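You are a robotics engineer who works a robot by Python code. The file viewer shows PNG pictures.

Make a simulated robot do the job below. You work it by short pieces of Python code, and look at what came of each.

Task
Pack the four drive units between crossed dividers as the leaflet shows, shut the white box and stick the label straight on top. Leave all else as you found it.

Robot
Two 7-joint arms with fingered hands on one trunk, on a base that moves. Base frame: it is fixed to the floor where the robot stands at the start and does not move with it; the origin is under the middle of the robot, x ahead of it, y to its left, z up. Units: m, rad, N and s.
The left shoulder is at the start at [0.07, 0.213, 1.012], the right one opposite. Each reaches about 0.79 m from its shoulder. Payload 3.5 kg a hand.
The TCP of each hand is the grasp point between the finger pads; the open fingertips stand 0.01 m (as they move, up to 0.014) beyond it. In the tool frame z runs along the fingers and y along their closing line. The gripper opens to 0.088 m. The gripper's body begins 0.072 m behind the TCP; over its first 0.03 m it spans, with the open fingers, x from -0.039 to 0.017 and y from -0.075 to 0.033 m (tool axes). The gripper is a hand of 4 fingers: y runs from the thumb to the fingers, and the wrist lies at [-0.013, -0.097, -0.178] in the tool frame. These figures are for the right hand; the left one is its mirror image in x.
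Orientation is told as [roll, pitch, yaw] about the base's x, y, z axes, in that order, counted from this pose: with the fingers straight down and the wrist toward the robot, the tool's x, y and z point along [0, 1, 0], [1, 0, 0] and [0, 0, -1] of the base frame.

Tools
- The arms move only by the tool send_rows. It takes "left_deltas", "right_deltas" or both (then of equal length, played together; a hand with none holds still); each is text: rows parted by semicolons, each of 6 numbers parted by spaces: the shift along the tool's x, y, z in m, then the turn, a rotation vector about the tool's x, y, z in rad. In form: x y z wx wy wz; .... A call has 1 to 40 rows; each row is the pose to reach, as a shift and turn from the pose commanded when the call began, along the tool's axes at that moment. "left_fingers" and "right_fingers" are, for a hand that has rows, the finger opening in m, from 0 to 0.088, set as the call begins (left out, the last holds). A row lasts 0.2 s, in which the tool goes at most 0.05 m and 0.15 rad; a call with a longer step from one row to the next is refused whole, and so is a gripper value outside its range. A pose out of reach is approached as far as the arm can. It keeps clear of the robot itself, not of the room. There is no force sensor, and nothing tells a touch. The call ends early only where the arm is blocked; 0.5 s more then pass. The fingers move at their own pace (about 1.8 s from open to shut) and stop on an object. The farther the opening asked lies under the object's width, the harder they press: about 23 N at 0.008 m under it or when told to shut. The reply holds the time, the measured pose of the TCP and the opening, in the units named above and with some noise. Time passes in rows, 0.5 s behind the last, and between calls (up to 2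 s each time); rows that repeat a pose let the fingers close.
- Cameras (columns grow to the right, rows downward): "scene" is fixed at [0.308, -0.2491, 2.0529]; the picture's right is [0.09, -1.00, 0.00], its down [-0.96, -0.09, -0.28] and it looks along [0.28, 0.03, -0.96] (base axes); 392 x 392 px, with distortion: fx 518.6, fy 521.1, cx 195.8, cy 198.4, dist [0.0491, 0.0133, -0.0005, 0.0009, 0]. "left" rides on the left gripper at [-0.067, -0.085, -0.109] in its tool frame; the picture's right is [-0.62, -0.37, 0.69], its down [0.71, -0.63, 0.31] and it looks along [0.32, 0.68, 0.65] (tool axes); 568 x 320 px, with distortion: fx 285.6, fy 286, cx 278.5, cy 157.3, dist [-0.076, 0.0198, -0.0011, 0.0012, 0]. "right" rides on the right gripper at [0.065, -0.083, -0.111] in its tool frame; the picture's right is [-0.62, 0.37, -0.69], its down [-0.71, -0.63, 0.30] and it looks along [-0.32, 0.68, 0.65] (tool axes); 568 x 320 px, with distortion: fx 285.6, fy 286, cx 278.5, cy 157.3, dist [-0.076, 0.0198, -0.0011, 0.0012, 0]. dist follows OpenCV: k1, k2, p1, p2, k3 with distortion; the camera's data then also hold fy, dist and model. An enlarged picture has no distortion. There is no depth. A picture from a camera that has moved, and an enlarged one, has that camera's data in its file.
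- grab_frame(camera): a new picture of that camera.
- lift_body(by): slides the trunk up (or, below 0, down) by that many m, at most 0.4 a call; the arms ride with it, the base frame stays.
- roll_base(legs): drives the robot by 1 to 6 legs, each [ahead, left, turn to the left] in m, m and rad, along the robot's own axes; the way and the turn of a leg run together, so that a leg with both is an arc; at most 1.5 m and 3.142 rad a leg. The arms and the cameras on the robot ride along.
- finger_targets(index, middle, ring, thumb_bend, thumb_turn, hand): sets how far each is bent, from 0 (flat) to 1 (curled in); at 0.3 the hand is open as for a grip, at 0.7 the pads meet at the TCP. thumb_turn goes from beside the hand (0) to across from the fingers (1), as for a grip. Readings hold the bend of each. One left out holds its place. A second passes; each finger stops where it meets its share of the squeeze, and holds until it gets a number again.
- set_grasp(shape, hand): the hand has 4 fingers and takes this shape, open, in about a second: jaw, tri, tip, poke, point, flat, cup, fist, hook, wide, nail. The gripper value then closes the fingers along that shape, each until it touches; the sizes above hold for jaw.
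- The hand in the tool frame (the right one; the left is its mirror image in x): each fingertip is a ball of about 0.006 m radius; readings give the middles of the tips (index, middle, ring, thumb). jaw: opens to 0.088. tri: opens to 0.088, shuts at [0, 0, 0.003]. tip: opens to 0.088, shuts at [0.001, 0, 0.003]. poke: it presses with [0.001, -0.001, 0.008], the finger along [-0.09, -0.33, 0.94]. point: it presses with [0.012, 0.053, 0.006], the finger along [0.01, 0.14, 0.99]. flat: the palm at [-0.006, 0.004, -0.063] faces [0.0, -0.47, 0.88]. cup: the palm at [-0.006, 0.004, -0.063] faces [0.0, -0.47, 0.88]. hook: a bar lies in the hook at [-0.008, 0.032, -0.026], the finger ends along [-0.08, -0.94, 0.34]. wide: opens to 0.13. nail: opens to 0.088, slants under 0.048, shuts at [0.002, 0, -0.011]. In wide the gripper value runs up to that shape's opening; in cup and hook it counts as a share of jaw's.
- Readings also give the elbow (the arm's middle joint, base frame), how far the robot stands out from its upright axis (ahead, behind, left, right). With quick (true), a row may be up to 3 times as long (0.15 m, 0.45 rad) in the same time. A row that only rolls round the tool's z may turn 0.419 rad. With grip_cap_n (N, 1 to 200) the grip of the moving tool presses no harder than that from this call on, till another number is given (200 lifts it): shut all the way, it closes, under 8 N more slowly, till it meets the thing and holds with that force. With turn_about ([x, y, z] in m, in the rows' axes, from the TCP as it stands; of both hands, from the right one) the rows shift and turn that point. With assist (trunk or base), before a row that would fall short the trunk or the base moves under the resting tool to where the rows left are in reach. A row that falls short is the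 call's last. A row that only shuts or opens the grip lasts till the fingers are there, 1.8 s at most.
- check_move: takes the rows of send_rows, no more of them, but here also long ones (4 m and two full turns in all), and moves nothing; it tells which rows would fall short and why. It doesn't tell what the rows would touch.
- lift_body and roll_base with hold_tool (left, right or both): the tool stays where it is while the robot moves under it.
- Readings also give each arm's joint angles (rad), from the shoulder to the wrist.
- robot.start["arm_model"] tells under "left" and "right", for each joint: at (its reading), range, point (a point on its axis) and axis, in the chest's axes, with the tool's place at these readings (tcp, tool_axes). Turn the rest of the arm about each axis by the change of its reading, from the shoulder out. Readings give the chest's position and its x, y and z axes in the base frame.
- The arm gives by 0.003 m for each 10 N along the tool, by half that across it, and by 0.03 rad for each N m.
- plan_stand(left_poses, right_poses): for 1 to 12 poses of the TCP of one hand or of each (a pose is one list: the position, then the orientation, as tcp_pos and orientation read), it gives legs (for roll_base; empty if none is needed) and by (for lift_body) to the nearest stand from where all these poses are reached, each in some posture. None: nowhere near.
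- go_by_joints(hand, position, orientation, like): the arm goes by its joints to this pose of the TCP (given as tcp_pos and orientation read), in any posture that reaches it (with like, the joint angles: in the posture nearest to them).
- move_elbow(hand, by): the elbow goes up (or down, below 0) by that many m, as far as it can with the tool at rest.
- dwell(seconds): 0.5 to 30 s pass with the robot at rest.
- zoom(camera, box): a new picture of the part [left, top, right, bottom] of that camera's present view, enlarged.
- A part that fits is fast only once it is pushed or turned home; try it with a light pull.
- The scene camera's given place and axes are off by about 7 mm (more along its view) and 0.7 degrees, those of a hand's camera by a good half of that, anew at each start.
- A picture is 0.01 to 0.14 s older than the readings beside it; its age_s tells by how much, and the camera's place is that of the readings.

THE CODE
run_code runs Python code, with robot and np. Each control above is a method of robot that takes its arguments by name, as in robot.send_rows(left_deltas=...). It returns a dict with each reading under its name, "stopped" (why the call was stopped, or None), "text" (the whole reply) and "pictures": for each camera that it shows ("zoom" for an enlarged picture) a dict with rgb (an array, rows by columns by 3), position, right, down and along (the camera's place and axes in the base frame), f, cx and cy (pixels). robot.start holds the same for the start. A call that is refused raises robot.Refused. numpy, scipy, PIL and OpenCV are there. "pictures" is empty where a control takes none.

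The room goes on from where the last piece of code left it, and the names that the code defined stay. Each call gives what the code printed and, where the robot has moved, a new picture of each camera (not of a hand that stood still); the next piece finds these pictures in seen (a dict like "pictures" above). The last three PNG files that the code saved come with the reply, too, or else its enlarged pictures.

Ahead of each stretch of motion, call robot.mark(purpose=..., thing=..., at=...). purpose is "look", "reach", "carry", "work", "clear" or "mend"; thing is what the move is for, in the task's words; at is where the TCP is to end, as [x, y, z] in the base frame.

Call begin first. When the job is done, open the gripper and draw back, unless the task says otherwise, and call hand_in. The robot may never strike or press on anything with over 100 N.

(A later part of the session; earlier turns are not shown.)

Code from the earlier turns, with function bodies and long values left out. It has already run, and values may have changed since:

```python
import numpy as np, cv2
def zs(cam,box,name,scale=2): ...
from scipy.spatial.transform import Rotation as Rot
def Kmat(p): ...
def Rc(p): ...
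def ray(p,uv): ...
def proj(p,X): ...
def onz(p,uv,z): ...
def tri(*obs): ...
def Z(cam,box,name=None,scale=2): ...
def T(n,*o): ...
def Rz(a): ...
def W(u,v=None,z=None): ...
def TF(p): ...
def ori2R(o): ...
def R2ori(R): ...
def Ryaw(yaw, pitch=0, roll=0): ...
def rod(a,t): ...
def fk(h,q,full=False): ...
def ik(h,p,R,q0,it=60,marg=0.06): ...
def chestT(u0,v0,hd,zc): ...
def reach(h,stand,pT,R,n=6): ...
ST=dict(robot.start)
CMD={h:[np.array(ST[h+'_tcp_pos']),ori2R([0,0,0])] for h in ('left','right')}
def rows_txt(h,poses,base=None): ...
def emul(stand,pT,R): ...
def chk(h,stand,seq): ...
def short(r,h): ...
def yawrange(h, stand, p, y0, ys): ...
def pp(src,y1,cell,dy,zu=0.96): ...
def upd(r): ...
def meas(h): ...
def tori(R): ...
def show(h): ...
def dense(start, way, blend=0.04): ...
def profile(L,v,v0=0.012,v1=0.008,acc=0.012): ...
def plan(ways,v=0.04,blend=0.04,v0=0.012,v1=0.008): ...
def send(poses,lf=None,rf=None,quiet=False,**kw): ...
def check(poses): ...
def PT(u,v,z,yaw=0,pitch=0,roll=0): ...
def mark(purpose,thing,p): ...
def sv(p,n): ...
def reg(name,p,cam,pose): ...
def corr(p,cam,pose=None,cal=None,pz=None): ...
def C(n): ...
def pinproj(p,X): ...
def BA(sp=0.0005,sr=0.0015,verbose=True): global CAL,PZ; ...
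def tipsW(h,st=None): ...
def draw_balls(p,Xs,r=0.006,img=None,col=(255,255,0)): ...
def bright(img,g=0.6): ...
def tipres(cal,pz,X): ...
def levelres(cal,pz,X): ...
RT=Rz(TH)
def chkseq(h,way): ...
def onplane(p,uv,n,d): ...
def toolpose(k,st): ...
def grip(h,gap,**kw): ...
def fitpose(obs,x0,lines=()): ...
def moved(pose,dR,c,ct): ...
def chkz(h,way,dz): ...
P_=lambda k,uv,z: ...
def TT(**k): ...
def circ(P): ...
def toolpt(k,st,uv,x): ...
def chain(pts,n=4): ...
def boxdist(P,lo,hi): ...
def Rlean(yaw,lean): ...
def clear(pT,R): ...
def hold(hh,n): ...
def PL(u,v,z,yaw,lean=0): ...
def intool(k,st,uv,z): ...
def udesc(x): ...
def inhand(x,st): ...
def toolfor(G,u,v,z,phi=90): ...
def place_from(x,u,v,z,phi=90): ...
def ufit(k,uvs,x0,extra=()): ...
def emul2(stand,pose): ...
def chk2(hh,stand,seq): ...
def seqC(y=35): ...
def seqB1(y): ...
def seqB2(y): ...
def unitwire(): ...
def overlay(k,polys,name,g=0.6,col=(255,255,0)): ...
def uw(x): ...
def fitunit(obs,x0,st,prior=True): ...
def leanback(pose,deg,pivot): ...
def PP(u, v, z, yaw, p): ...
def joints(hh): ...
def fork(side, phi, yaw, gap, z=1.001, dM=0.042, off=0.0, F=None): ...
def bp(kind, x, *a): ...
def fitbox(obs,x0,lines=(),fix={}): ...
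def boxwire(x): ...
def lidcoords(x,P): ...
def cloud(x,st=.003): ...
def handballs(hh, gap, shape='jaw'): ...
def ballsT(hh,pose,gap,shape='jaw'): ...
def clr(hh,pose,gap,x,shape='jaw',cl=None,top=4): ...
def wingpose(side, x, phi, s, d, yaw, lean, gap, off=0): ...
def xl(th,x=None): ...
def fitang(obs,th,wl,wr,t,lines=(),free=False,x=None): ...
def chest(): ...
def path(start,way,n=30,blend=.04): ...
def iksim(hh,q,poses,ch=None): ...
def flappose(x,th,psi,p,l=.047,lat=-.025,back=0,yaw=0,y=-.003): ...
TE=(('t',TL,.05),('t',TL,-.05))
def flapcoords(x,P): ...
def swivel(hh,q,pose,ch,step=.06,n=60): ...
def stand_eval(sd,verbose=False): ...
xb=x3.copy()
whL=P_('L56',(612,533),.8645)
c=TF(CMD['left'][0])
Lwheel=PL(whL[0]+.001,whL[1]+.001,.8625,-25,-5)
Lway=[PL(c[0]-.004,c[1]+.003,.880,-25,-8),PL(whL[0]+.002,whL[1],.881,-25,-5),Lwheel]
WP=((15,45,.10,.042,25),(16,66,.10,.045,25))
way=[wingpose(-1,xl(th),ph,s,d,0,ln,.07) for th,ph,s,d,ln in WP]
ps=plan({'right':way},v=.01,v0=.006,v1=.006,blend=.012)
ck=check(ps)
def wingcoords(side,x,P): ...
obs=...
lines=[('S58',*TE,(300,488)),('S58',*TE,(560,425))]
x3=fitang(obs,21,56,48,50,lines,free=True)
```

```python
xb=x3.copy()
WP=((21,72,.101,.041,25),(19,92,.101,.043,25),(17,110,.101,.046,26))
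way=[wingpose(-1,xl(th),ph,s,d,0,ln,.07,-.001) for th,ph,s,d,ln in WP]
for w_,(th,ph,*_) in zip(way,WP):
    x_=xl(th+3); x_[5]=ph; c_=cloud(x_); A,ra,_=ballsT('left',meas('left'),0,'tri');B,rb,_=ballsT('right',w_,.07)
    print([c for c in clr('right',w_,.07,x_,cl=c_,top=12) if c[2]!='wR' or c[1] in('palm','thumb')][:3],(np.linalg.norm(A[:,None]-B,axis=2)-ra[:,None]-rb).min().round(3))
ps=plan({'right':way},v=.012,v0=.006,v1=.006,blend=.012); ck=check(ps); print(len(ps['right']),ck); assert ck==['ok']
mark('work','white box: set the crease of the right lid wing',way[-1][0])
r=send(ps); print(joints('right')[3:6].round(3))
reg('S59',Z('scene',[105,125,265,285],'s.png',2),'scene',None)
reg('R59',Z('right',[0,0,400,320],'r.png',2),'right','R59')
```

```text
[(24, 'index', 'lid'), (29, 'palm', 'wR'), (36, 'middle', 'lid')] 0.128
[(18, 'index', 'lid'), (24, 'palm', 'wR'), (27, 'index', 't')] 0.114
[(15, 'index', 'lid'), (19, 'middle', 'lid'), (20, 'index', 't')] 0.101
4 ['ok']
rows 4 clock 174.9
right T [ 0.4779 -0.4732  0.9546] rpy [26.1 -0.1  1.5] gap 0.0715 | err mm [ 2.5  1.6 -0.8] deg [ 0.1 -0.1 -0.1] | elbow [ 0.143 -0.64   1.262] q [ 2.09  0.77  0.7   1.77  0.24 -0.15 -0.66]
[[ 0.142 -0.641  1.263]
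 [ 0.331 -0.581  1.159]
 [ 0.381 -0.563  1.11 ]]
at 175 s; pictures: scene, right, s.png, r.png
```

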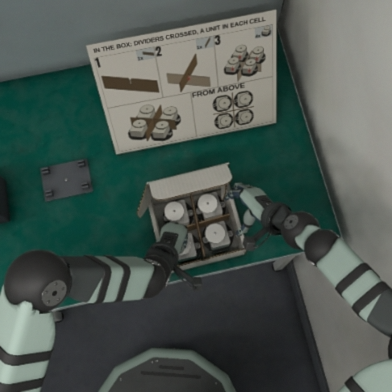

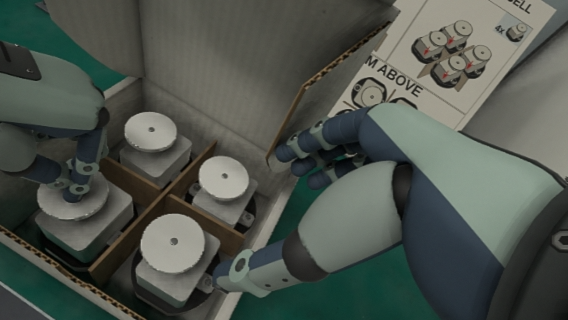

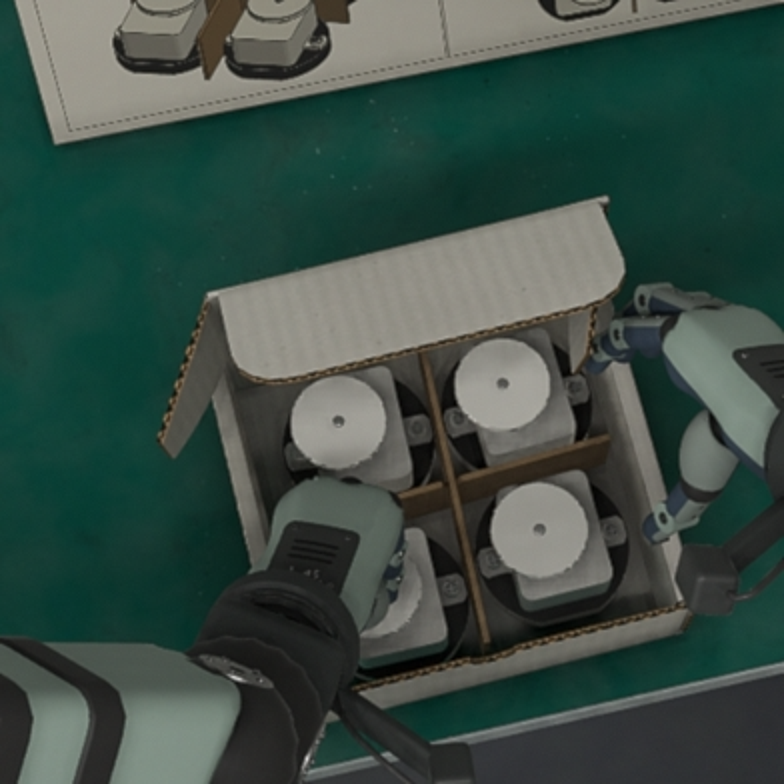

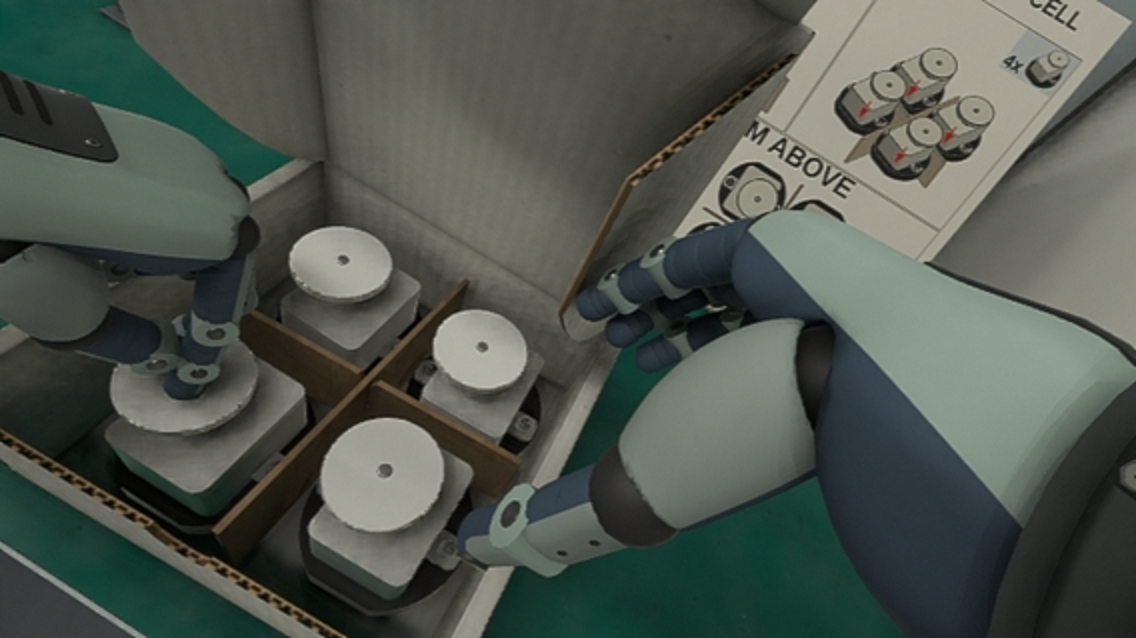

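```python
obs=[('S59','lidL',(207,294)),('S59','lidR',(608,197)),('S59','wLt',(159,441)),('S59','wLc',(175,459)),('S59','wRt',(581,372)),('R59','wRt',(630,179)),('R59','wRc',(561,316)),('R59','lidR',(815,32))]
lines=[('S59',*TE,(300,378)),('S59',*TE,(540,319))]
x3=fitang(obs,8,56,108,50,lines); xb=x3.copy()
print(wingcoords(-1,x3,TF(tipsW('right'))),ST['right_fingertips'])
def lidax(x):
    o=bp('lid',x,0,0); S=bp('lid',x,1,0)-o; Y=bp('lid',x,0,1)-o; return o,S,Y,np.cross(S,Y)
def corner(x,th,phi,si,yi,st_,dt,tau,offi=0,offt=0):
    x=np.array(x,float); x[3]=th; o,S,Y,N=lidax(x); f=np.radians(phi)
    I=o+si*S+yi*Y-(.0075+offi)*N; T=o+st_*S+(.086+dt*np.cos(f)+(.008+offt)*np.sin(f))*Y+(dt*np.sin(f)-(.008+offt)*np.cos(f))*N
    y=(I-T)/np.linalg.norm(I-T); c=np.cross(S,y); c/=np.linalg.norm(c); c*=np.sign(c@(N-Y)); Sp=np.cross(y,c); Sp*=np.sign(Sp@S)
    z=np.cos(np.radians(tau))*c-np.sin(np.radians(tau))*Sp
    G=np.sqrt(np.linalg.norm(I-T)**2-.006**2); R=np.c_[np.cross(y,z),y,z]@Rz(-np.arctan2(.006,G))
    return (W(T-R@np.array([0,-G/2,.003])),RT@R),G-.0125
for th,tau in((8,55),(8,45),(25,45),(40,35),(55,25),(55,10),(55,40)):
    pz,g=corner(xb,th,93,.143,.043,.125,.035,tau); x_=xl(th); x_[4]=93
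    print(th,tau,'gap %.3f'%g,TF(pz[0]),tori(pz[1]).round(0),'wrist',TF(pz[0]+pz[1]@[.013,-.097,-.178]).round(2),clr('left',pz,g,x_,'tri',top=6))
```

```text
res [ -0.  -2.  -1.  -3.   3.  -1.  -1.  -4.   2. -24.  -6.  13.  -2.  -0.   1.   8.  -0.   0.]
hinge 0.5865 -0.3885 yaw 1.6 | lid 9.1 wL 57.1 wR 111.8 tuck 49.3
[[0.0921 0.059  0.0119]
 [0.086  0.0525 0.0233]
 [0.0817 0.0485 0.0363]
 [0.1038 0.1308 0.0464]] [[0.0054, 0.0379, 0.0039], [-0.0088, 0.0407, 0.0033], [-0.0229, 0.0403, 0.0013], [-0.0001, -0.0424, 0.0023]]
8 55 gap 0.055 [ 0.5548 -0.3187  1.0038] [-30. -18. -45.] wrist [ 0.53 -0.15  1.11] [(0, 'thumb', 'wL'), (1, 'index', 'lid'), (10, 'index', 't'), (10, 'middle', 'lid'), (16, 'ring', 'lid'), (16, 'ring', 'wL')]
8 45 gap 0.055 [ 0.5551 -0.3188  1.0031] [-40. -17. -45.] wrist [ 0.55 -0.14  1.1 ] [(0, 'thumb', 'wL'), (1, 'index', 'lid'), (9, 'middle', 'lid'), (14, 'index', 't'), (20, 'ring', 'lid'), (20, 'ring', 'wL')]
25 45 gap 0.055 [ 0.5181 -0.3198  0.9888] [-26. -28. -51.] wrist [ 0.49 -0.14  1.08] [(0, 'thumb', 'wL'), (1, 'index', 'lid'), (9, 'middle', 'lid'), (14, 'index', 't'), (20, 'ring', 'lid'), (20, 'ring', 'wL')]
40 35 gap 0.055 [ 0.4906 -0.3208  0.9671] [-21. -36. -59.] wrist [ 0.47 -0.13  1.04] [(0, 'thumb', 'wL'), (1, 'index', 'lid'), (8, 'middle', 'lid'), (17, 'index', 't'), (22, 'ring', 'lid'), (22, 'ring', 'wL')]
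55 25 gap 0.055 [ 0.4698 -0.3217  0.9391] [-13. -41. -70.] wrist [ 0.46 -0.13  1.  ] [(0, 'thumb', 'wL'), (1, 'index', 'lid'), (6, 'middle', 'lid'), (19, 'index', 't'), (22, 'ring', 'lid'), (22, 'ring', 'wL')]
55 10 gap 0.055 [ 0.4705 -0.3222  0.9384] [-28. -40. -71.] wrist [ 0.5  -0.13  0.99] [(0, 'thumb', 'wL'), (1, 'index', 'lid'), (4, 'middle', 'lid'), (21, 'index', 't'), (21, 'ring', 'lid'), (21, 'ring', 'wL')]
55 40 gap 0.055 [ 0.4689 -0.3213  0.9397] [  2. -43. -70.] wrist [ 0.41 -0.14  1.01] [(0, 'thumb', 'wL'), (1, 'index', 'lid'), (9, 'middle', 'lid'), (15, 'index', 't'), (21, 'ring', 'lid'), (21, 'ring', 'wL')]
at 175 s; pictures: none, as the robot has not moved
```

```python
xb[5]=107
Rease=[wingpose(-1,xl(9),98,.098,.050,0,26,.07,-.001),wingpose(-1,xl(8),86,.105,.046,0,25,.07,-.001)]
pr=plan({'right':Rease},v=.009,v0=.008,v1=.005,blend=.01)['right']
g0,gap0=corner(xb,5,57,.143,.06,.125,.035,52,offi=.008,offt=.012); print(gap0,TF(g0[0]),tori(g0[1]).round(0))
pre=(g0[0]-.035*g0[1][:,2],g0[1])
c=TF(CMD['left'][0])
Lway=[PL(c[0],c[1]+.003,.905,-25,-8),PL(.465,-.26,.955,-25,-20),PL(.53,-.222,1.0,-30,-30),(pre[0]+W(.004,.018,.004),pre[1]),pre]
pl=plan({'left':Lway},v=.036,v0=.012,v1=.008,blend=.04)['left']
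pl=hold('left',2)+pl; pr=pr+[pr[-1]]*(len(pl)-len(pr)); ps={'left':pl,'right':pr}; print(len(pl),check(ps))
x_=xl(9); ca,cb=cloud(x_),cloud(xl(2))
for i,a in enumerate(pl):
    g=min(.075,.0098*(i+1)); print(i,clr('left',a,g,x_,'tri',ca,2),clr('left',a,g,x_,'tri',cb,1))
o=iksim('left',ST['left_joint angles'],pl); print(o[-1][0].round(2),o[-1][1][3:6].round(2))
```

```text
0.06006026322238686 [ 0.5742 -0.2956  1.0061] [-35. -14. -57.]
17 ['ok', 'ok']
0 [(15, 'thumb', 'box'), (33, 'ring', 'box')] [(15, 'thumb', 'box')]
1 [(12, 'thumb', 'box'), (33, 'ring', 'box')] [(12, 'thumb', 'box')]
2 [(15, 'thumb', 'box'), (39, 'ring', 'box')] [(15, 'thumb', 'box')]
3 [(21, 'thumb', 'box'), (41, 'palm', 'wL')] [(21, 'thumb', 'box')]
4 [(22, 'palm', 'wL'), (24, 'ring', 'wL')] [(33, 'ring', 'wL')]
5 [(0, 'palm', 'wL'), (0, 'ring', 'wL')] [(15, 'palm', 'wL')]
6 [(-9, 'middle', 'wL'), (0, 'index', 'wL')] [(-3, 'middle', 'wL')]
7 [(-5, 'index', 'wL'), (7, 'middle', 'wL')] [(-7, 'index', 'wL')]
8 [(20, 'index', 'wL'), (32, 'middle', 'wL')] [(12, 'index', 'wL')]
9 [(34, 'index', 'wL'), (39, 'index', 'lid')] [(25, 'index', 'wL')]
10 [(34, 'index', 'wL'), (35, 'index', 'lid')] [(25, 'index', 'wL')]
11 [(32, 'index', 'lid'), (32, 'index', 'wL')] [(20, 'index', 'wL')]
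12 [(35, 'index', 'lid'), (35, 'index', 'wL')] [(18, 'index', 'lid')]
13 [(41, 'index', 'lid'), (41, 'index', 't')] [(21, 'index', 'lid')]
14 [(44, 'index', 'lid'), (44, 'index', 't')] [(23, 'index', 'lid')]
15 [(42, 'index', 'lid'), (42, 'index', 't')] [(22, 'index', 'lid')]
16 [(40, 'index', 'lid'), (40, 'index', 't')] [(19, 'index', 't')]
[ 1.99  0.55  0.69  1.34 -0.26 -0.62 -0.62] [[ 0.41  0.07  1.26]
 [ 0.57 -0.06  1.17]
 [ 0.61 -0.11  1.15]]
at 175 s; pictures: scene
```

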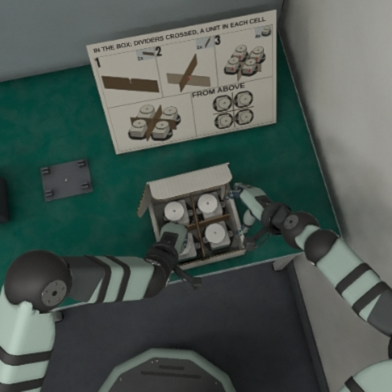

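```python
g0,gap0=corner(xb,5,57,.143,.058,.125,.035,52,offi=.010,offt=.018); print(gap0,TF(g0[0]),tori(g0[1]).round(0))
Lway=[PL(c[0]-.003,c[1]+.004,.91,-25,-8),PL(.44,-.255,.945,-25,-18),PL(.51,-.215,1.0,-32,-28),(g0[0]-.04*g0[1][:,2]+W(.0,.008,0),g0[1]),g0]
pl=plan({'left':Lway},v=.038,v0=.012,v1=.007,blend=.04)['left']
pr=plan({'right':Rease},v=.009,v0=.008,v1=.005,blend=.01)['right']
pl=hold('left',2)+pl; pr=pr+[pr[-1]]*(len(pl)-len(pr)); ps={'left':pl,'right':pr}; print(len(pl),check(ps))
for i,a in enumerate(pl):
    g=min(.07,.0098*(i+1)); print(i,clr('left',a,g,x_,'tri',ca,2),clr('left',a,g,x_,'tri',cb,2))
```

```text
0.0655999153612055 [ 0.5769 -0.2942  1.0064] [-34. -13. -60.]
18 ['ok', 'ok']
0 [(15, 'thumb', 'box'), (33, 'ring', 'box')] [(15, 'thumb', 'box'), (33, 'ring', 'box')]
1 [(12, 'thumb', 'box'), (33, 'ring', 'box')] [(12, 'thumb', 'box'), (33, 'ring', 'box')]
2 [(14, 'thumb', 'box'), (39, 'ring', 'box')] [(14, 'thumb', 'box'), (39, 'ring', 'box')]
3 [(20, 'thumb', 'box'), (43, 'palm', 'wL')] [(20, 'thumb', 'box'), (48, 'middle', 'box')]
4 [(29, 'palm', 'wL'), (30, 'ring', 'wL')] [(34, 'thumb', 'box'), (40, 'ring', 'wL')]
5 [(16, 'palm', 'wL'), (16, 'ring', 'wL')] [(31, 'palm', 'wL'), (31, 'ring', 'wL')]
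6 [(5, 'middle', 'wL'), (17, 'index', 'wL')] [(18, 'middle', 'wL'), (29, 'index', 'wL')]
7 [(2, 'index', 'wL'), (10, 'middle', 'wL')] [(12, 'index', 'wL'), (14, 'middle', 'wL')]
8 [(13, 'index', 'wL'), (25, 'middle', 'wL')] [(11, 'index', 'wL'), (21, 'middle', 'wL')]
9 [(28, 'index', 'wL'), (39, 'middle', 'wL')] [(19, 'index', 'wL'), (31, 'middle', 'wL')]
10 [(28, 'index', 'wL'), (35, 'index', 'lid')] [(19, 'index', 'wL'), (30, 'middle', 'wL')]
11 [(24, 'index', 'lid'), (24, 'index', 'wL')] [(14, 'index', 'wL'), (20, 'index', 'lid')]
12 [(27, 'index', 'lid'), (27, 'index', 'wL')] [(10, 'index', 'lid'), (10, 'index', 'wL')]
13 [(37, 'index', 'lid'), (37, 'index', 't')] [(16, 'index', 't'), (17, 'index', 'lid')]
14 [(36, 'index', 'lid'), (37, 'index', 't')] [(16, 'index', 'lid'), (17, 'index', 't')]
15 [(29, 'index', 'lid'), (34, 'index', 't')] [(10, 'index', 'lid'), (15, 'index', 't')]
16 [(25, 'index', 'lid'), (29, 'thumb', 'wL')] [(7, 'index', 'lid'), (15, 'index', 't')]
17 [(22, 'index', 'lid'), (24, 'thumb', 'wL')] [(4, 'index', 'lid'), (14, 'index', 't')]
at 175 s; pictures: scene
```

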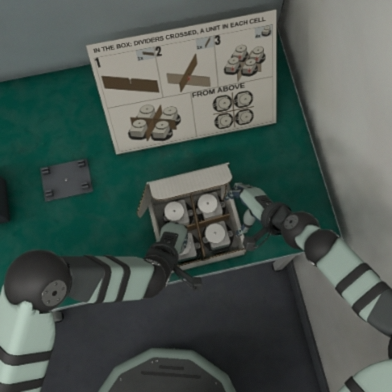

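```python
Lway=[PL(c[0]-.003,c[1]+.004,.91,-25,-8),PL(.432,-.243,.94,-25,-18),PL(.505,-.203,.995,-32,-28),(g0[0]-.04*g0[1][:,2]+W(.0,.008,0),g0[1]),g0]
pl=plan({'left':Lway},v=.04,v0=.015,v1=.007,blend=.04)['left']
print([clr('left',a,min(.066,.0098*(i+1)),x_,'tri',ca,1)[0][0] for i,a in enumerate(pl)],check({'left':pl}))
mark('work','white box: hold the right lid wing square',Rease[-1][0])
r=send(plan({'right':Rease},v=.009,v0=.008,v1=.006,blend=.01),quiet=True)
assert not r['stopped']
mark('reach','white box: left corner of the lid and its wing',g0[0])
r=send({'left':pl},lf=.066); show('right')
reg('S60',Z('scene',[105,125,265,285],'s.png',2),'scene',None)
reg('L60',Z('left',[168,0,568,320],'l.png',2),'left','L60')
reg('R60',Z('right',[0,0,400,320],'r.png',2),'right','R60')
```

```text
[22, 29, 25, 26, 22, 19, 26, 36, 32, 26, 30, 37, 31, 24, 21] ['ok']
rows 15 clock 180.7
left T [ 0.5759 -0.2918  1.0078] rpy [-34.3 -13.2 -60.3] gap 0.065 | err mm [-1.   2.4  1.4] deg [-0.3 -0.1  0.1] | elbow [0.412 0.059 1.247] q [ 1.93  0.52  0.7   1.33 -0.26 -0.62 -0.67]
right T [ 0.4918 -0.4914  0.9692] rpy [25.3  0.1  1.6] gap 0.0725 | err mm [ 2.5  2.3 -0.6] deg [ 0.3  0.1 -0. ] | elbow [ 0.145 -0.639  1.267] q [ 2.1   0.77  0.72  1.69  0.28 -0.23 -0.69]
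at 181 s; pictures: scene, right, left, s.png, l.png, r.png
```

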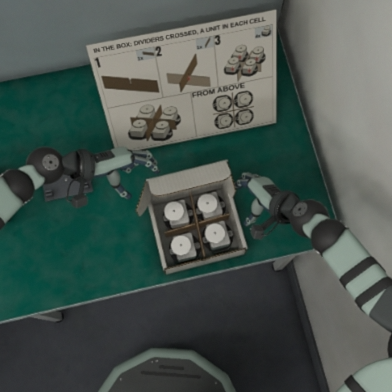

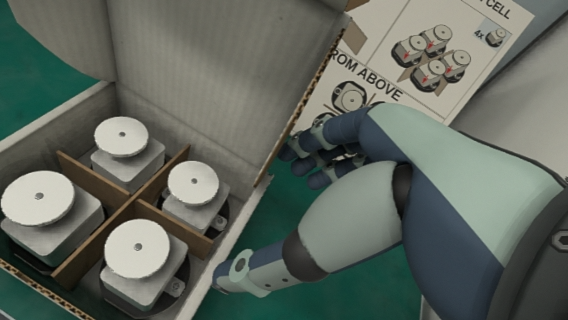

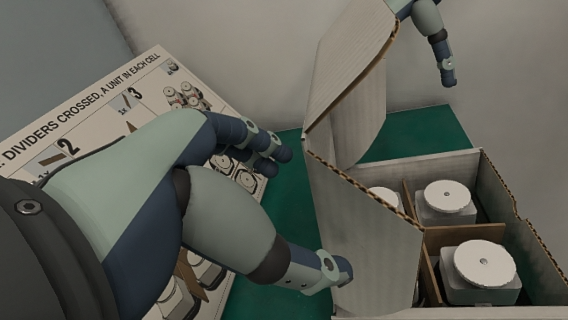

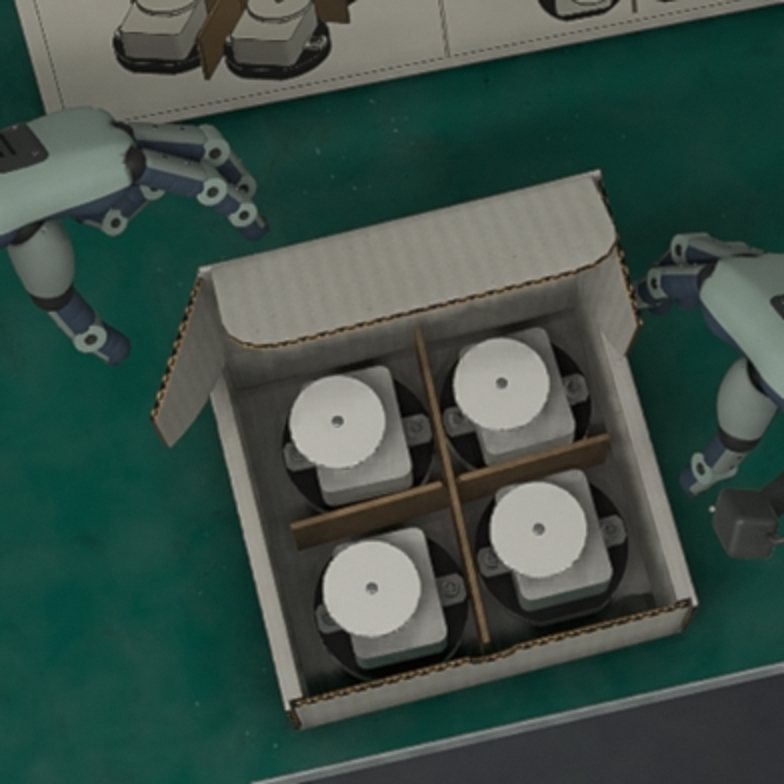

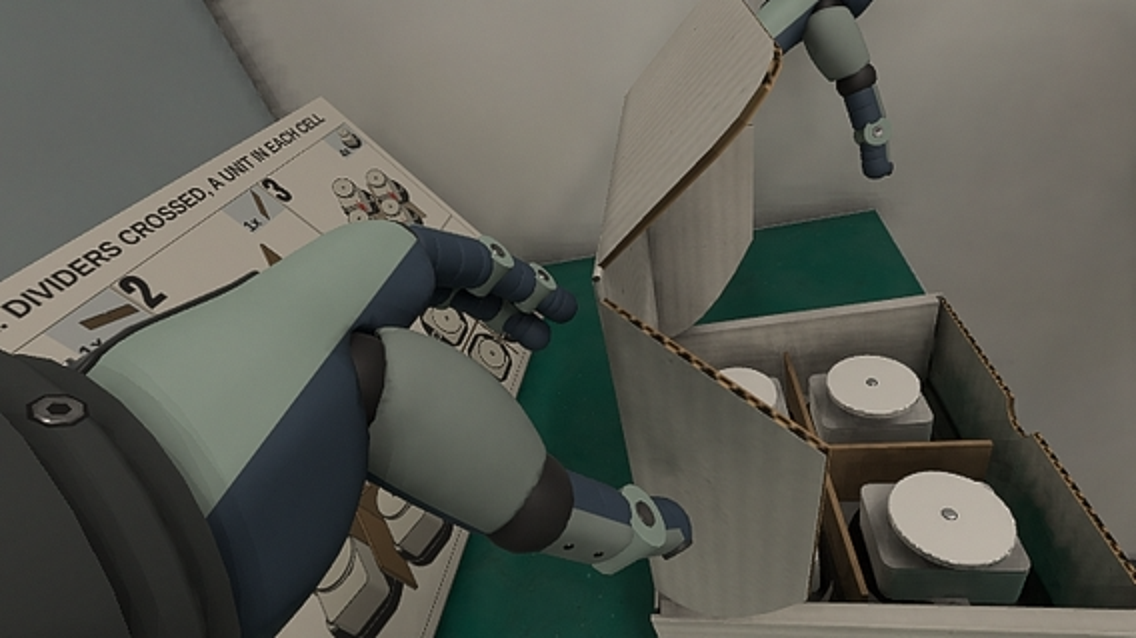

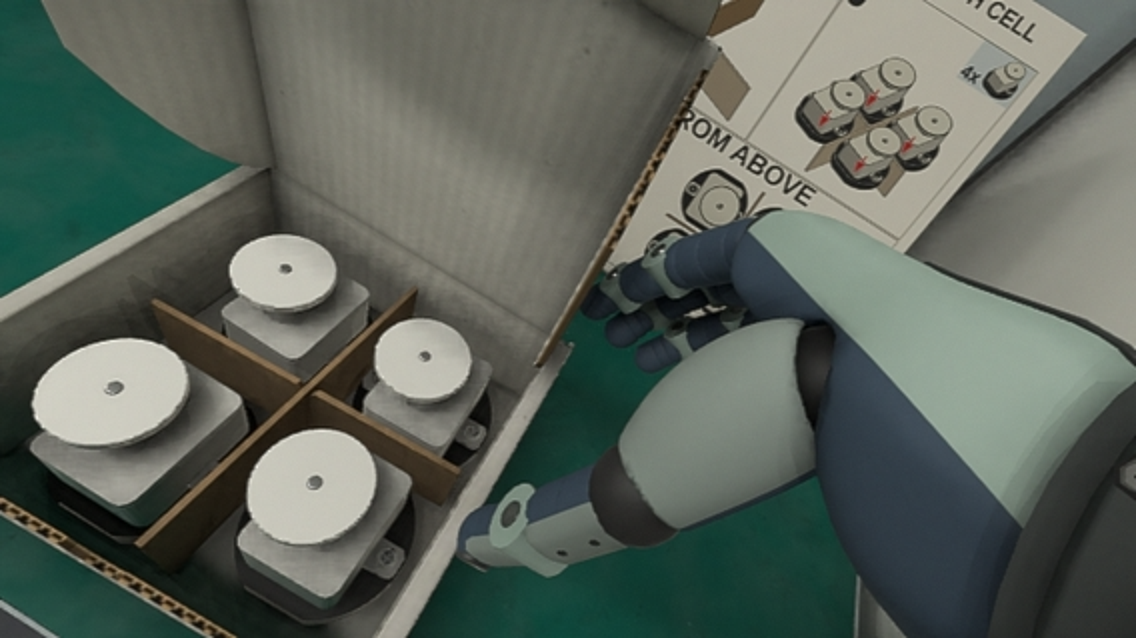

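```python
obs=[('S60','lidL',(200,270)),('S60','lidR',(600,171)),('S60','wLt',(152,420)),('S60','wLc',(170,447)),('S60','wRt',(638,325)),('S60','wRc',(626,356)),('S60','FRt',(698,601)),('S60','FLb',(300,729)),('S60','FRb',(687,630)),
('L60','lidL',(597,277)),('L60','wLt',(828,450)),('L60','wLc',(808,597)),('L60','FRt',(943,294)),('L60','wRc',(752,241)),('R60','wRt',(609,250)),('R60','wRc',(538,364)),('R60','lidR',(720,47))]
lines=[('S60',*TE,(300,341)),('S60',*TE,(540,282))]
x3=fitang(obs,5,56,86,50,lines,free=True); xb=x3.copy()
print(wingcoords(-1,x3,TF(tipsW('right')))[0],wingcoords(1,x3,TF(tipsW('left')))[3],lidcoords(x3,TF(tipsW('left')))[:2],ST['left_fingertips'])
overlay('L60',boxwire(x3),'l.png',.9); overlay('R60',boxwire(x3)[:5],'r.png',.9); overlay('S60',boxwire(x3),'s.png',.9)
```

```text
res [ 1.  1.  0. -0.  5.  2.  1.  1.  0. -1. -2. -1.  2.  4.  2.  4. -3.  2. -4.  5. -0.  3. -1. -0. -3. -2. -3. -1. -2.  1.  1.  1. -1.  4. -1.  1.]
hinge 0.5851 -0.3883 yaw 1.9 | lid 5.3 wL 56.7 wR 88.1 tuck 48.0
[0.1002 0.0475 0.006 ] [0.1257 0.0355 0.0292] [[ 0.145   0.0591 -0.0188]
 [ 0.136   0.0637 -0.0287]] [[-0.007, 0.0399, 0.0033], [0.0071, 0.039, 0.0034], [0.0213, -0.0065, -0.0461], [0.0003, -0.0399, 0.0032]]
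at 181 s; pictures: l.png, r.png, s.png
```

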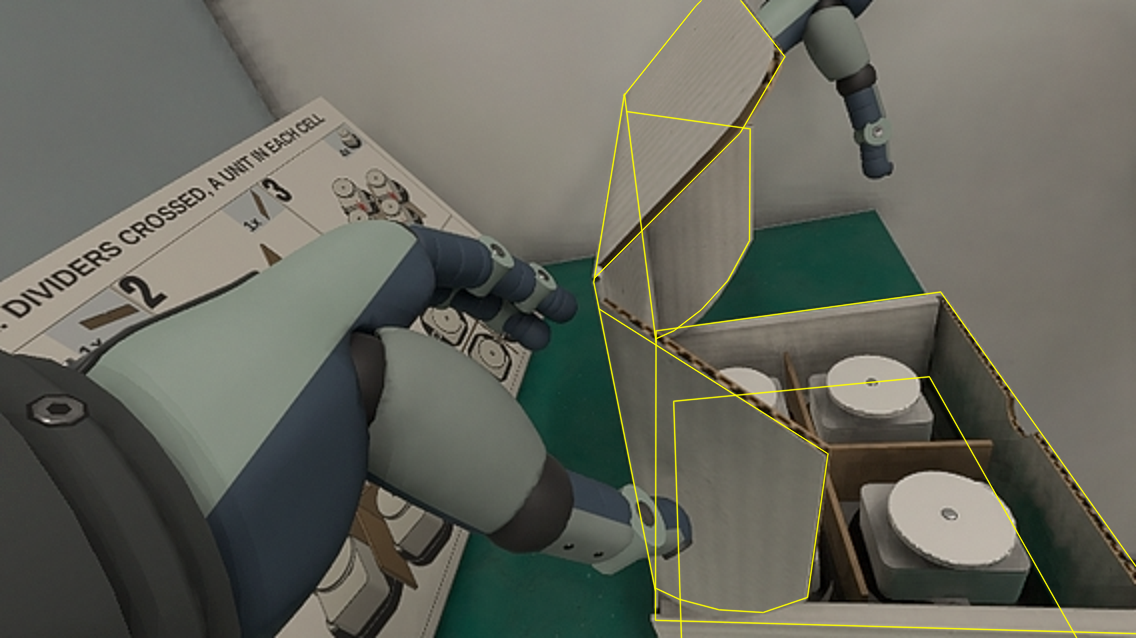

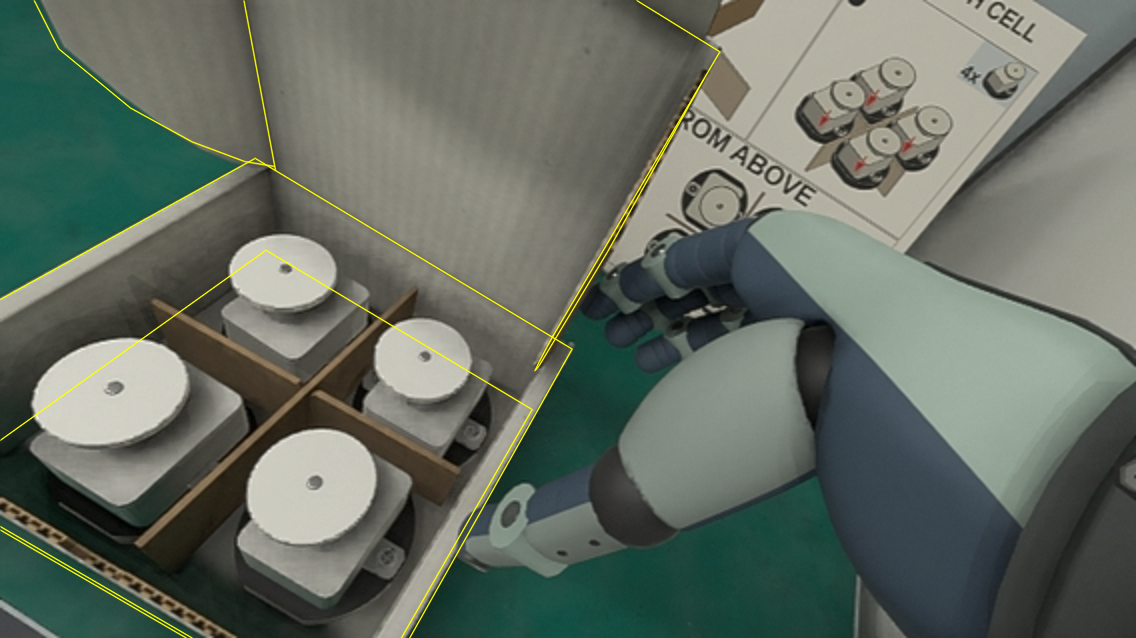

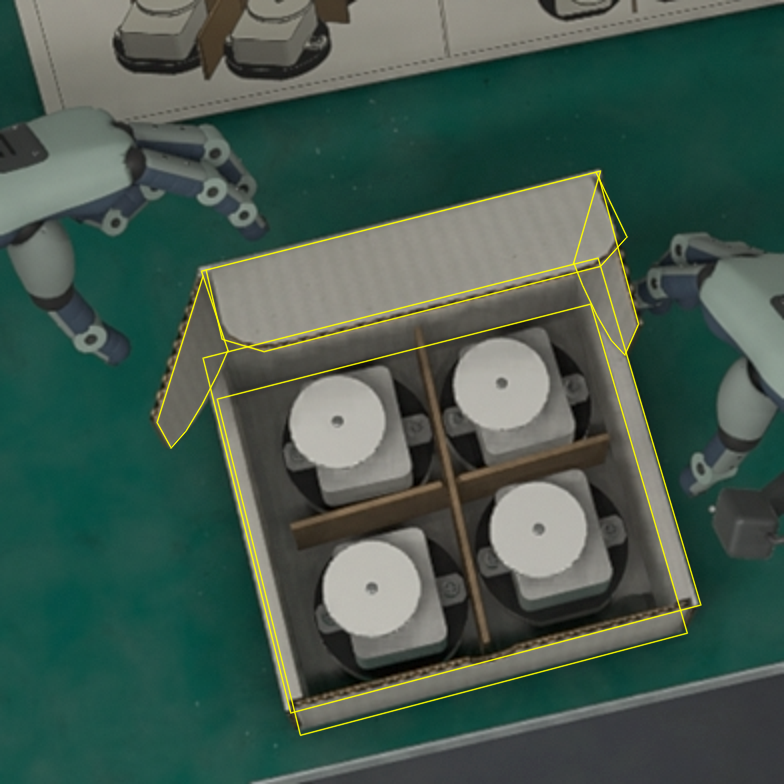

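```python
def cornerG(x,th,phi,si,st_,dt,tau,offi=0,offt=0):
    from scipy.optimize import brentq
    G=.0798
    yi=brentq(lambda y:corner(x,th,phi,si,y,st_,dt,tau,offi,offt)[1]+.0125-G,-.02,.085)
    return corner(x,th,phi,si,yi,st_,dt,tau,offi,offt)[0]
bL=W(.001,-.0015,-.0015); bR=W(-.0015,-.0015,0)
def sh(p,b): return (p[0]+b,p[1])
def both(th,phL,phR,si,tau,offi=0,offt=0,sR=.105,dR=.046):
    return sh(cornerG(xb,th,phL,si,.125,.038,tau,offi,offt),bL),sh(wingpose(-1,xl(th),phR,sR,dR,0,25,.0725,-.0015),bR)
K=[(5.5,57,88,.147,52,.008,.012,.101,.047),(6,58,89,.149,51,.005,.002,.102,.047),(8,68,90,.15,50,.002,0,.102,.047),(12,80,92,.15,49,0,0,.103,.046),(17,90,93,.15,47,0,0,.105,.046),(22,94,94,.149,45,0,0,.107,.045),(26,95,94,.148,43,0,0,.108,.045),(28,95,94,.147,42,0,0,.109,.044)]
PS=[both(*k) for k in K]; ps={'left':[a for a,b in PS],'right':[b for a,b in PS]}
prev=CMD['left']
for k,(a,b) in zip(K,PS):
    x_=xl(k[0]); x_[4]=k[1]; x_[5]=k[2]; c_=cloud(x_)
    print(k[:3],(np.linalg.norm(a[0]-prev[0])*1000).round(),np.degrees(np.linalg.norm(Rot.from_matrix(prev[1].T@a[1]).as_rotvec())).round(),tori(a[1]).round(0),clr('left',a,.067,x_,'tri',c_,4),clr('right',b,.07,x_,'jaw',c_,3)); prev=a
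print(check(ps))
```

```text
(5.5, 57, 88) 7.0 4.0 [-34. -16. -58.] [(10, 'index', 'lid'), (11, 'thumb', 'wL'), (19, 'index', 't'), (20, 'middle', 'lid')] [(1, 'index', 'wR'), (13, 'middle', 'wR'), (27, 'ring', 'wR')]
(6, 58, 89) 10.0 3.0 [-35. -18. -55.] [(1, 'thumb', 'wL'), (7, 'index', 'lid'), (15, 'index', 't'), (17, 'middle', 'lid')] [(1, 'index', 'wR'), (13, 'middle', 'wR'), (27, 'ring', 'wR')]
(8, 68, 90) 11.0 3.0 [-34. -20. -53.] [(-1, 'thumb', 'wL'), (4, 'index', 'lid'), (12, 'index', 't'), (13, 'middle', 'lid')] [(1, 'index', 'wR'), (14, 'middle', 'wR'), (28, 'ring', 'wR')]
(12, 80, 92) 14.0 4.0 [-32. -23. -53.] [(-2, 'thumb', 'wL'), (2, 'index', 'lid'), (10, 'index', 't'), (11, 'middle', 'lid')] [(1, 'index', 'wR'), (14, 'middle', 'wR'), (28, 'ring', 'wR')]
(17, 90, 93) 14.0 4.0 [-30. -26. -53.] [(-2, 'thumb', 'wL'), (1, 'index', 'lid'), (10, 'index', 't'), (10, 'middle', 'lid')] [(1, 'index', 'wR'), (14, 'middle', 'wR'), (28, 'ring', 'wR')]
(22, 94, 94) 13.0 3.0 [-27. -28. -55.] [(-2, 'thumb', 'wL'), (2, 'index', 'lid'), (10, 'middle', 'lid'), (11, 'index', 't')] [(1, 'index', 'wR'), (14, 'middle', 'wR'), (26, 'index', 'lid')]
(26, 95, 94) 10.0 2.0 [-25. -29. -57.] [(-2, 'thumb', 'wL'), (1, 'index', 'lid'), (10, 'middle', 'lid'), (12, 'index', 't')] [(1, 'index', 'wR'), (14, 'middle', 'wR'), (24, 'index', 'lid')]
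(28, 95, 94) 5.0 1.0 [-24. -29. -57.] [(-2, 'thumb', 'wL'), (1, 'index', 'lid'), (9, 'middle', 'lid'), (13, 'index', 't')] [(1, 'index', 'wR'), (14, 'middle', 'wR'), (23, 'index', 'lid')]
['ok', 'ok']
at 181 s; pictures: scene
```

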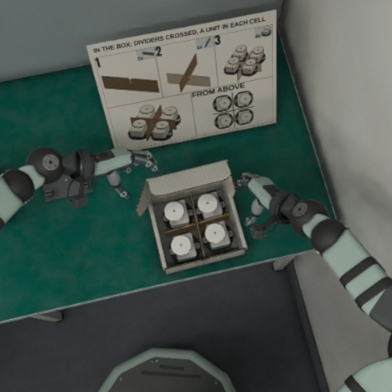

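```python
K=[k[:6]+(k[6]+.001,)+k[7:] for k in K]
PS=[both(*k) for k in K]; ps={'left':[a for a,b in PS],'right':[b for a,b in PS]}
mark('work','white box: lower the lid with both wings held in',ps['left'][-1][0])
r=send(ps); print(ST['left_fingertips'])
reg('S61',Z('scene',[105,125,265,285],'s.png',2),'scene',None)
reg('L61',Z('left',[168,0,568,320],'l.png',2),'left','L61')
reg('R61',Z('right',[0,0,400,320],'r.png',2),'right','R61')
```

```text
rows 8 clock 182.8
left T [ 0.5088 -0.3269  0.9866] rpy [-24.3 -29.2 -57.3] gap 0.0672 | err mm [-0.7  1.9  2. ] deg [ 0. -0. -0.] | elbow [0.406 0.082 1.246] q [ 1.95  0.59  0.67  1.83 -0.37  0.04 -1.02]
right T [ 0.4568 -0.487   0.9473] rpy [25.   0.3  1.9] gap 0.072 | err mm [ 2.1  2.7 -0.3] deg [-0.   0.3 -0. ] | elbow [ 0.123 -0.653  1.261] q [ 2.12  0.85  0.67  1.83  0.26 -0.14 -0.73]
[[-0.0068, 0.0397, 0.0035], [0.0071, 0.039, 0.0034], [0.0213, -0.0065, -0.0461], [0.0004, -0.0401, 0.0028]]
at 183 s; pictures: scene, right, left, s.png, l.png, r.png
```

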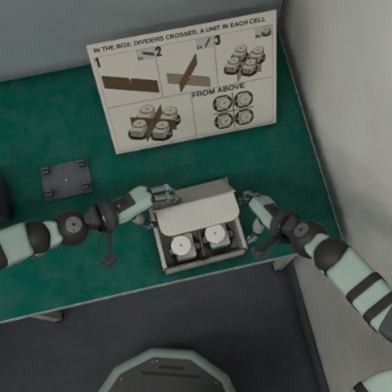

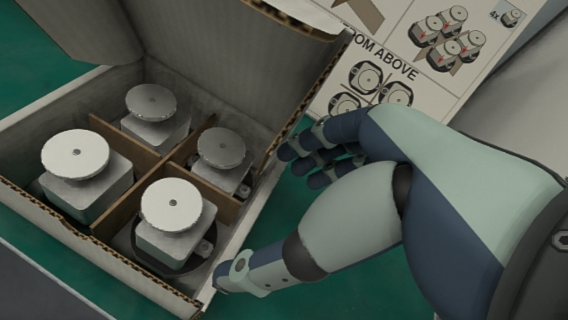

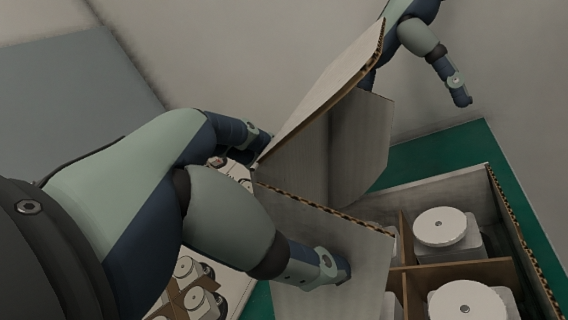

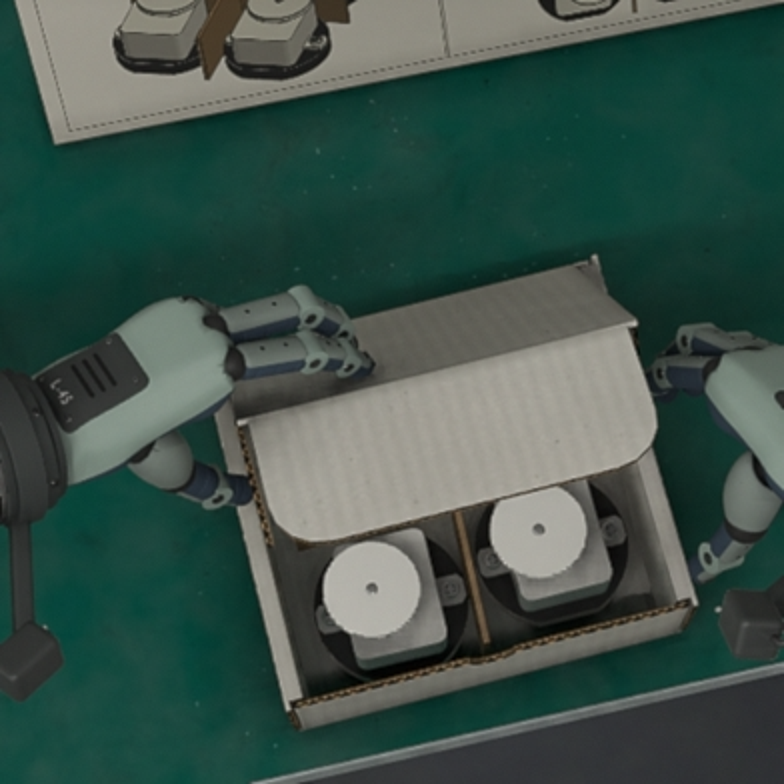

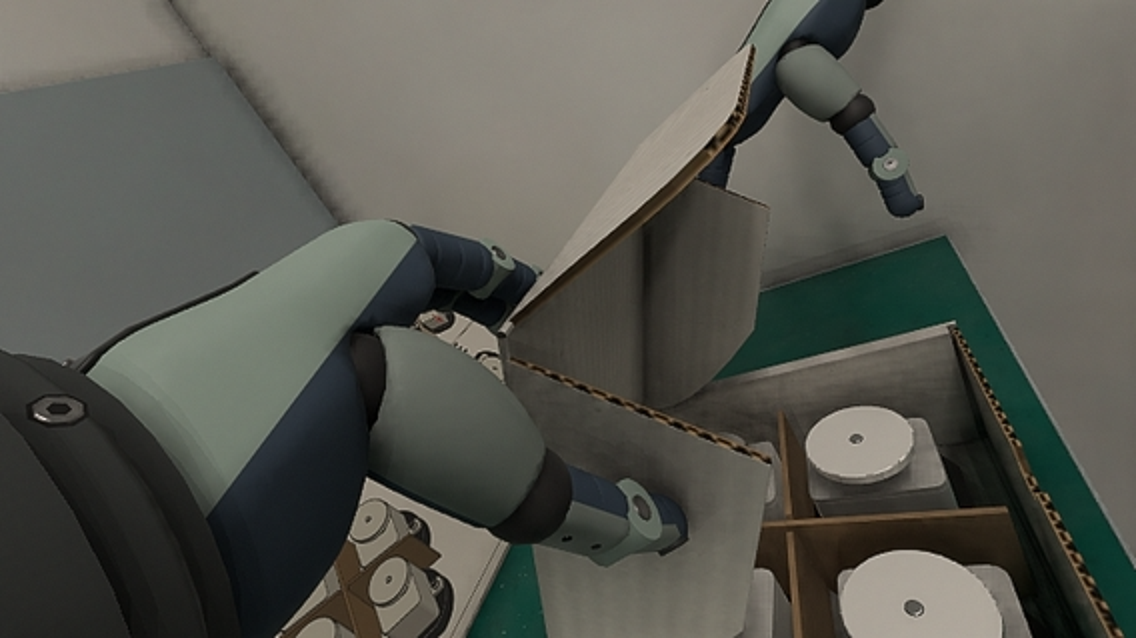

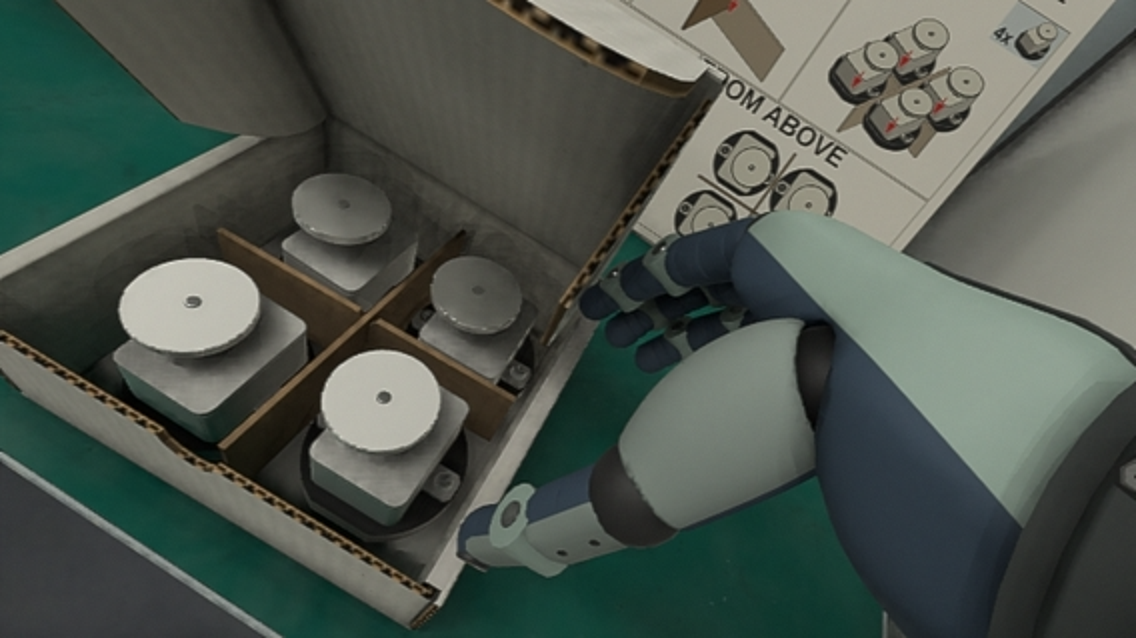

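```python
obs=[('S61','lidL',(238,424)),('S61','lidR',(638,323)),('S61','wLt',(269,545)),('L61','lidL',(505,329)),('L61','wLt',(770,461)),('L61','wRt',(768,206)),('L61','wRc',(755,329)),('R61','wRt',(565,305)),('R61','wRc',(545,346)),('R61','wLc',(182,122)),('R61','lidR',(724,72))]
x3=fitang(obs,28,94,95,48)
print(wingcoords(-1,x3,TF(tipsW('right')))[0],wingcoords(1,x3,TF(tipsW('left')))[3],lidcoords(x3,TF(tipsW('left')))[:2])
K=[(th,ph,pr,si,tau,0,.001,sR,dR) for th,ph,pr,si,tau,sR,dR in((31,95,93.5,.146,41,.110,.044),(35,95,93,.144,39,.112,.043),(39,95,93,.142,37,.114,.042),(43,94,92.5,.140,35,.116,.041),(47,94,92,.138,33,.117,.040),(51,93,91,.136,31,.118,.040),(54,92,90,.135,30,.119,.039),(56,91,89,.134,29,.119,.039))]
PS=[both(*k) for k in K]; ps={'left':[a for a,b in PS],'right':[b for a,b in PS]}
prev=CMD['left']
for k,(a,b) in zip(K,PS):
    x_=xl(k[0]); x_[4]=k[1]; x_[5]=k[2]; c_=cloud(x_)
    print(k[:3],(np.linalg.norm(a[0]-prev[0])*1000).round(),tori(a[1]).round(0),clr('left',a,.067,x_,'tri',c_,4),clr('right',b,.07,x_,'jaw',c_,4)); prev=a
print(check(ps))
o=iksim('right',ST['right_joint angles'],ps['right']); print(np.min([j[3:6,1] for _,j in o],0),o[-1][0].round(2))
o=iksim('left',ST['left_joint angles'],ps['left']); print(o[-1][0].round(2),o[-1][1][3:6].round(2))
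```

```text
res [ 2. -1.  0. -2. 11. -1. -6.  9. -5.  6. -3.  8. -5.  3. -0.  6. -1.  2. -1.  4.  3. 17.]
hinge 0.5849 -0.3883 yaw 1.9 | lid 27.4 wL 93.0 wR 95.1 tuck 48.0
[0.107  0.0468 0.006 ] [0.1247 0.0386 0.0085] [[ 0.1475  0.0301 -0.0058]
 [ 0.1373  0.0347 -0.014 ]]
(31, 95, 93.5) 7.0 [-22. -30. -59.] [(-1, 'thumb', 'wL'), (1, 'index', 'lid'), (9, 'middle', 'lid'), (14, 'index', 't')] [(1, 'index', 'wR'), (14, 'middle', 'wR'), (22, 'index', 'lid'), (24, 'index', 't')]
(35, 95, 93) 10.0 [-21. -30. -60.] [(-1, 'thumb', 'wL'), (1, 'index', 'lid'), (8, 'middle', 'lid'), (16, 'index', 't')] [(1, 'index', 'wR'), (14, 'middle', 'wR'), (20, 'index', 'lid'), (23, 'index', 't')]
(39, 95, 93) 10.0 [-19. -31. -62.] [(-1, 'thumb', 'wL'), (0, 'index', 'lid'), (8, 'middle', 'lid'), (17, 'ring', 'lid')] [(1, 'index', 'wR'), (14, 'middle', 'wR'), (18, 'index', 'lid'), (22, 'index', 't')]
(43, 94, 92.5) 9.0 [-17. -31. -63.] [(-1, 'thumb', 'wL'), (0, 'index', 'lid'), (7, 'middle', 'lid'), (17, 'ring', 'lid')] [(1, 'index', 'wR'), (14, 'middle', 'wR'), (17, 'index', 'lid'), (21, 'index', 't')]
(47, 94, 92) 9.0 [-15. -31. -64.] [(-1, 'thumb', 'wL'), (0, 'index', 'lid'), (7, 'middle', 'lid'), (18, 'ring', 'lid')] [(1, 'index', 'wR'), (14, 'middle', 'wR'), (15, 'index', 'lid'), (21, 'index', 't')]
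(51, 93, 91) 9.0 [-13. -31. -66.] [(-1, 'thumb', 'wL'), (0, 'index', 'lid'), (6, 'middle', 'lid'), (18, 'ring', 'lid')] [(1, 'index', 'wR'), (14, 'middle', 'wR'), (15, 'index', 'lid'), (21, 'index', 't')]
(54, 92, 90) 7.0 [-11. -32. -67.] [(-1, 'thumb', 'wL'), (0, 'index', 'lid'), (6, 'middle', 'lid'), (19, 'ring', 'lid')] [(1, 'index', 'wR'), (14, 'index', 'lid'), (14, 'middle', 'wR'), (21, 'index', 't')]
(56, 91, 89) 5.0 [-10. -32. -68.] [(-1, 'thumb', 'wL'), (0, 'index', 'lid'), (5, 'middle', 'lid'), (19, 'ring', 'lid')] [(1, 'index', 'wR'), (13, 'middle', 'wR'), (15, 'index', 'lid'), (22, 'index', 't')]
['ok', 'ok']
[-0.6664 -0.6061 -0.5842] [ 2.05  0.93  0.61  1.89  0.19 -0.06 -0.83]
[ 1.84  0.53  0.61  1.92 -0.48  0.23 -1.35] [[ 0.42  0.06  1.22]
 [ 0.45 -0.08  1.05]
 [ 0.45 -0.15  1.03]]
at 183 s; pictures: scene
```

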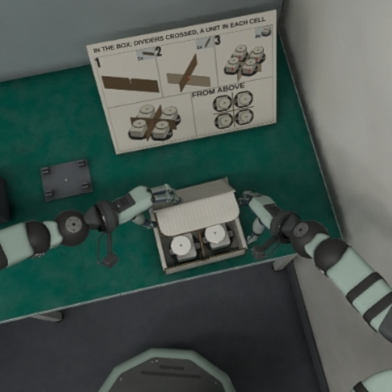

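```python
PS=[(both(*k)[0],sh(wingpose(-1,xl(k[0]),k[2],k[7],k[8],0,ln,.0725,-.0015),bR)) for k,ln in zip(K,np.linspace(24,16,len(K)))]
ps={'left':[a for a,b in PS],'right':[b for a,b in PS]}
x_=xl(56); x_[4]=x_[5]=90; print(clr('right',ps['right'][-1],.07,x_,top=6))
o=iksim('right',ST['right_joint angles'],ps['right']); print(np.min([j[3:6,1] for _,j in o],0),min(j[3,1] for _,j in swivel('right',o[-1][0],ps['right'][-1],chest())))
assert check(ps)==['ok','ok']
mark('work','white box: lower the lid with both wings held in',ps['left'][-1][0])
r=send(ps); print(ST['left_fingertips'])
reg('S62',Z('scene',[105,135,265,295],'s.png',2),'scene',None)
reg('L62',Z('left',[168,0,568,320],'l.png',2),'left','L62')
reg('R62',Z('right',[0,0,400,320],'r.png',2),'right','R62')
```

```text
[(2, 'index', 'wR'), (9, 'index', 'lid'), (14, 'index', 't'), (14, 'palm', 'lid'), (15, 'middle', 'wR'), (16, 'palm', 't')]
[-0.6578 -0.5953 -0.5772] -0.6801548466972719
rows 8 clock 185.4
left T [ 0.4702 -0.327   0.9358] rpy [-10.3 -32.  -67.8] gap 0.0662 | err mm [-0.7  2.3  3.5] deg [-0.2 -0.  -0.3] | elbow [0.417 0.065 1.227] q [ 1.86  0.55  0.6   1.94 -0.49  0.22 -1.36]
right T [ 0.4282 -0.4928  0.9074] rpy [16.2 -0.1  1.7] gap 0.0717 | err mm [ 3.4  1.6 -0.1] deg [ 0.2 -0.1 -0.1] | elbow [ 0.12  -0.653  1.254] q [ 2.12  0.86  0.6   1.96  0.28  0.09 -0.82]
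[[-0.0069, 0.0389, 0.0028], [0.0066, 0.0363, 0.0034], [0.0211, -0.0058, -0.0485], [0.0004, -0.0401, 0.0028]]
at 185 s; pictures: scene, right, left, s.png, l.png, r.png
```

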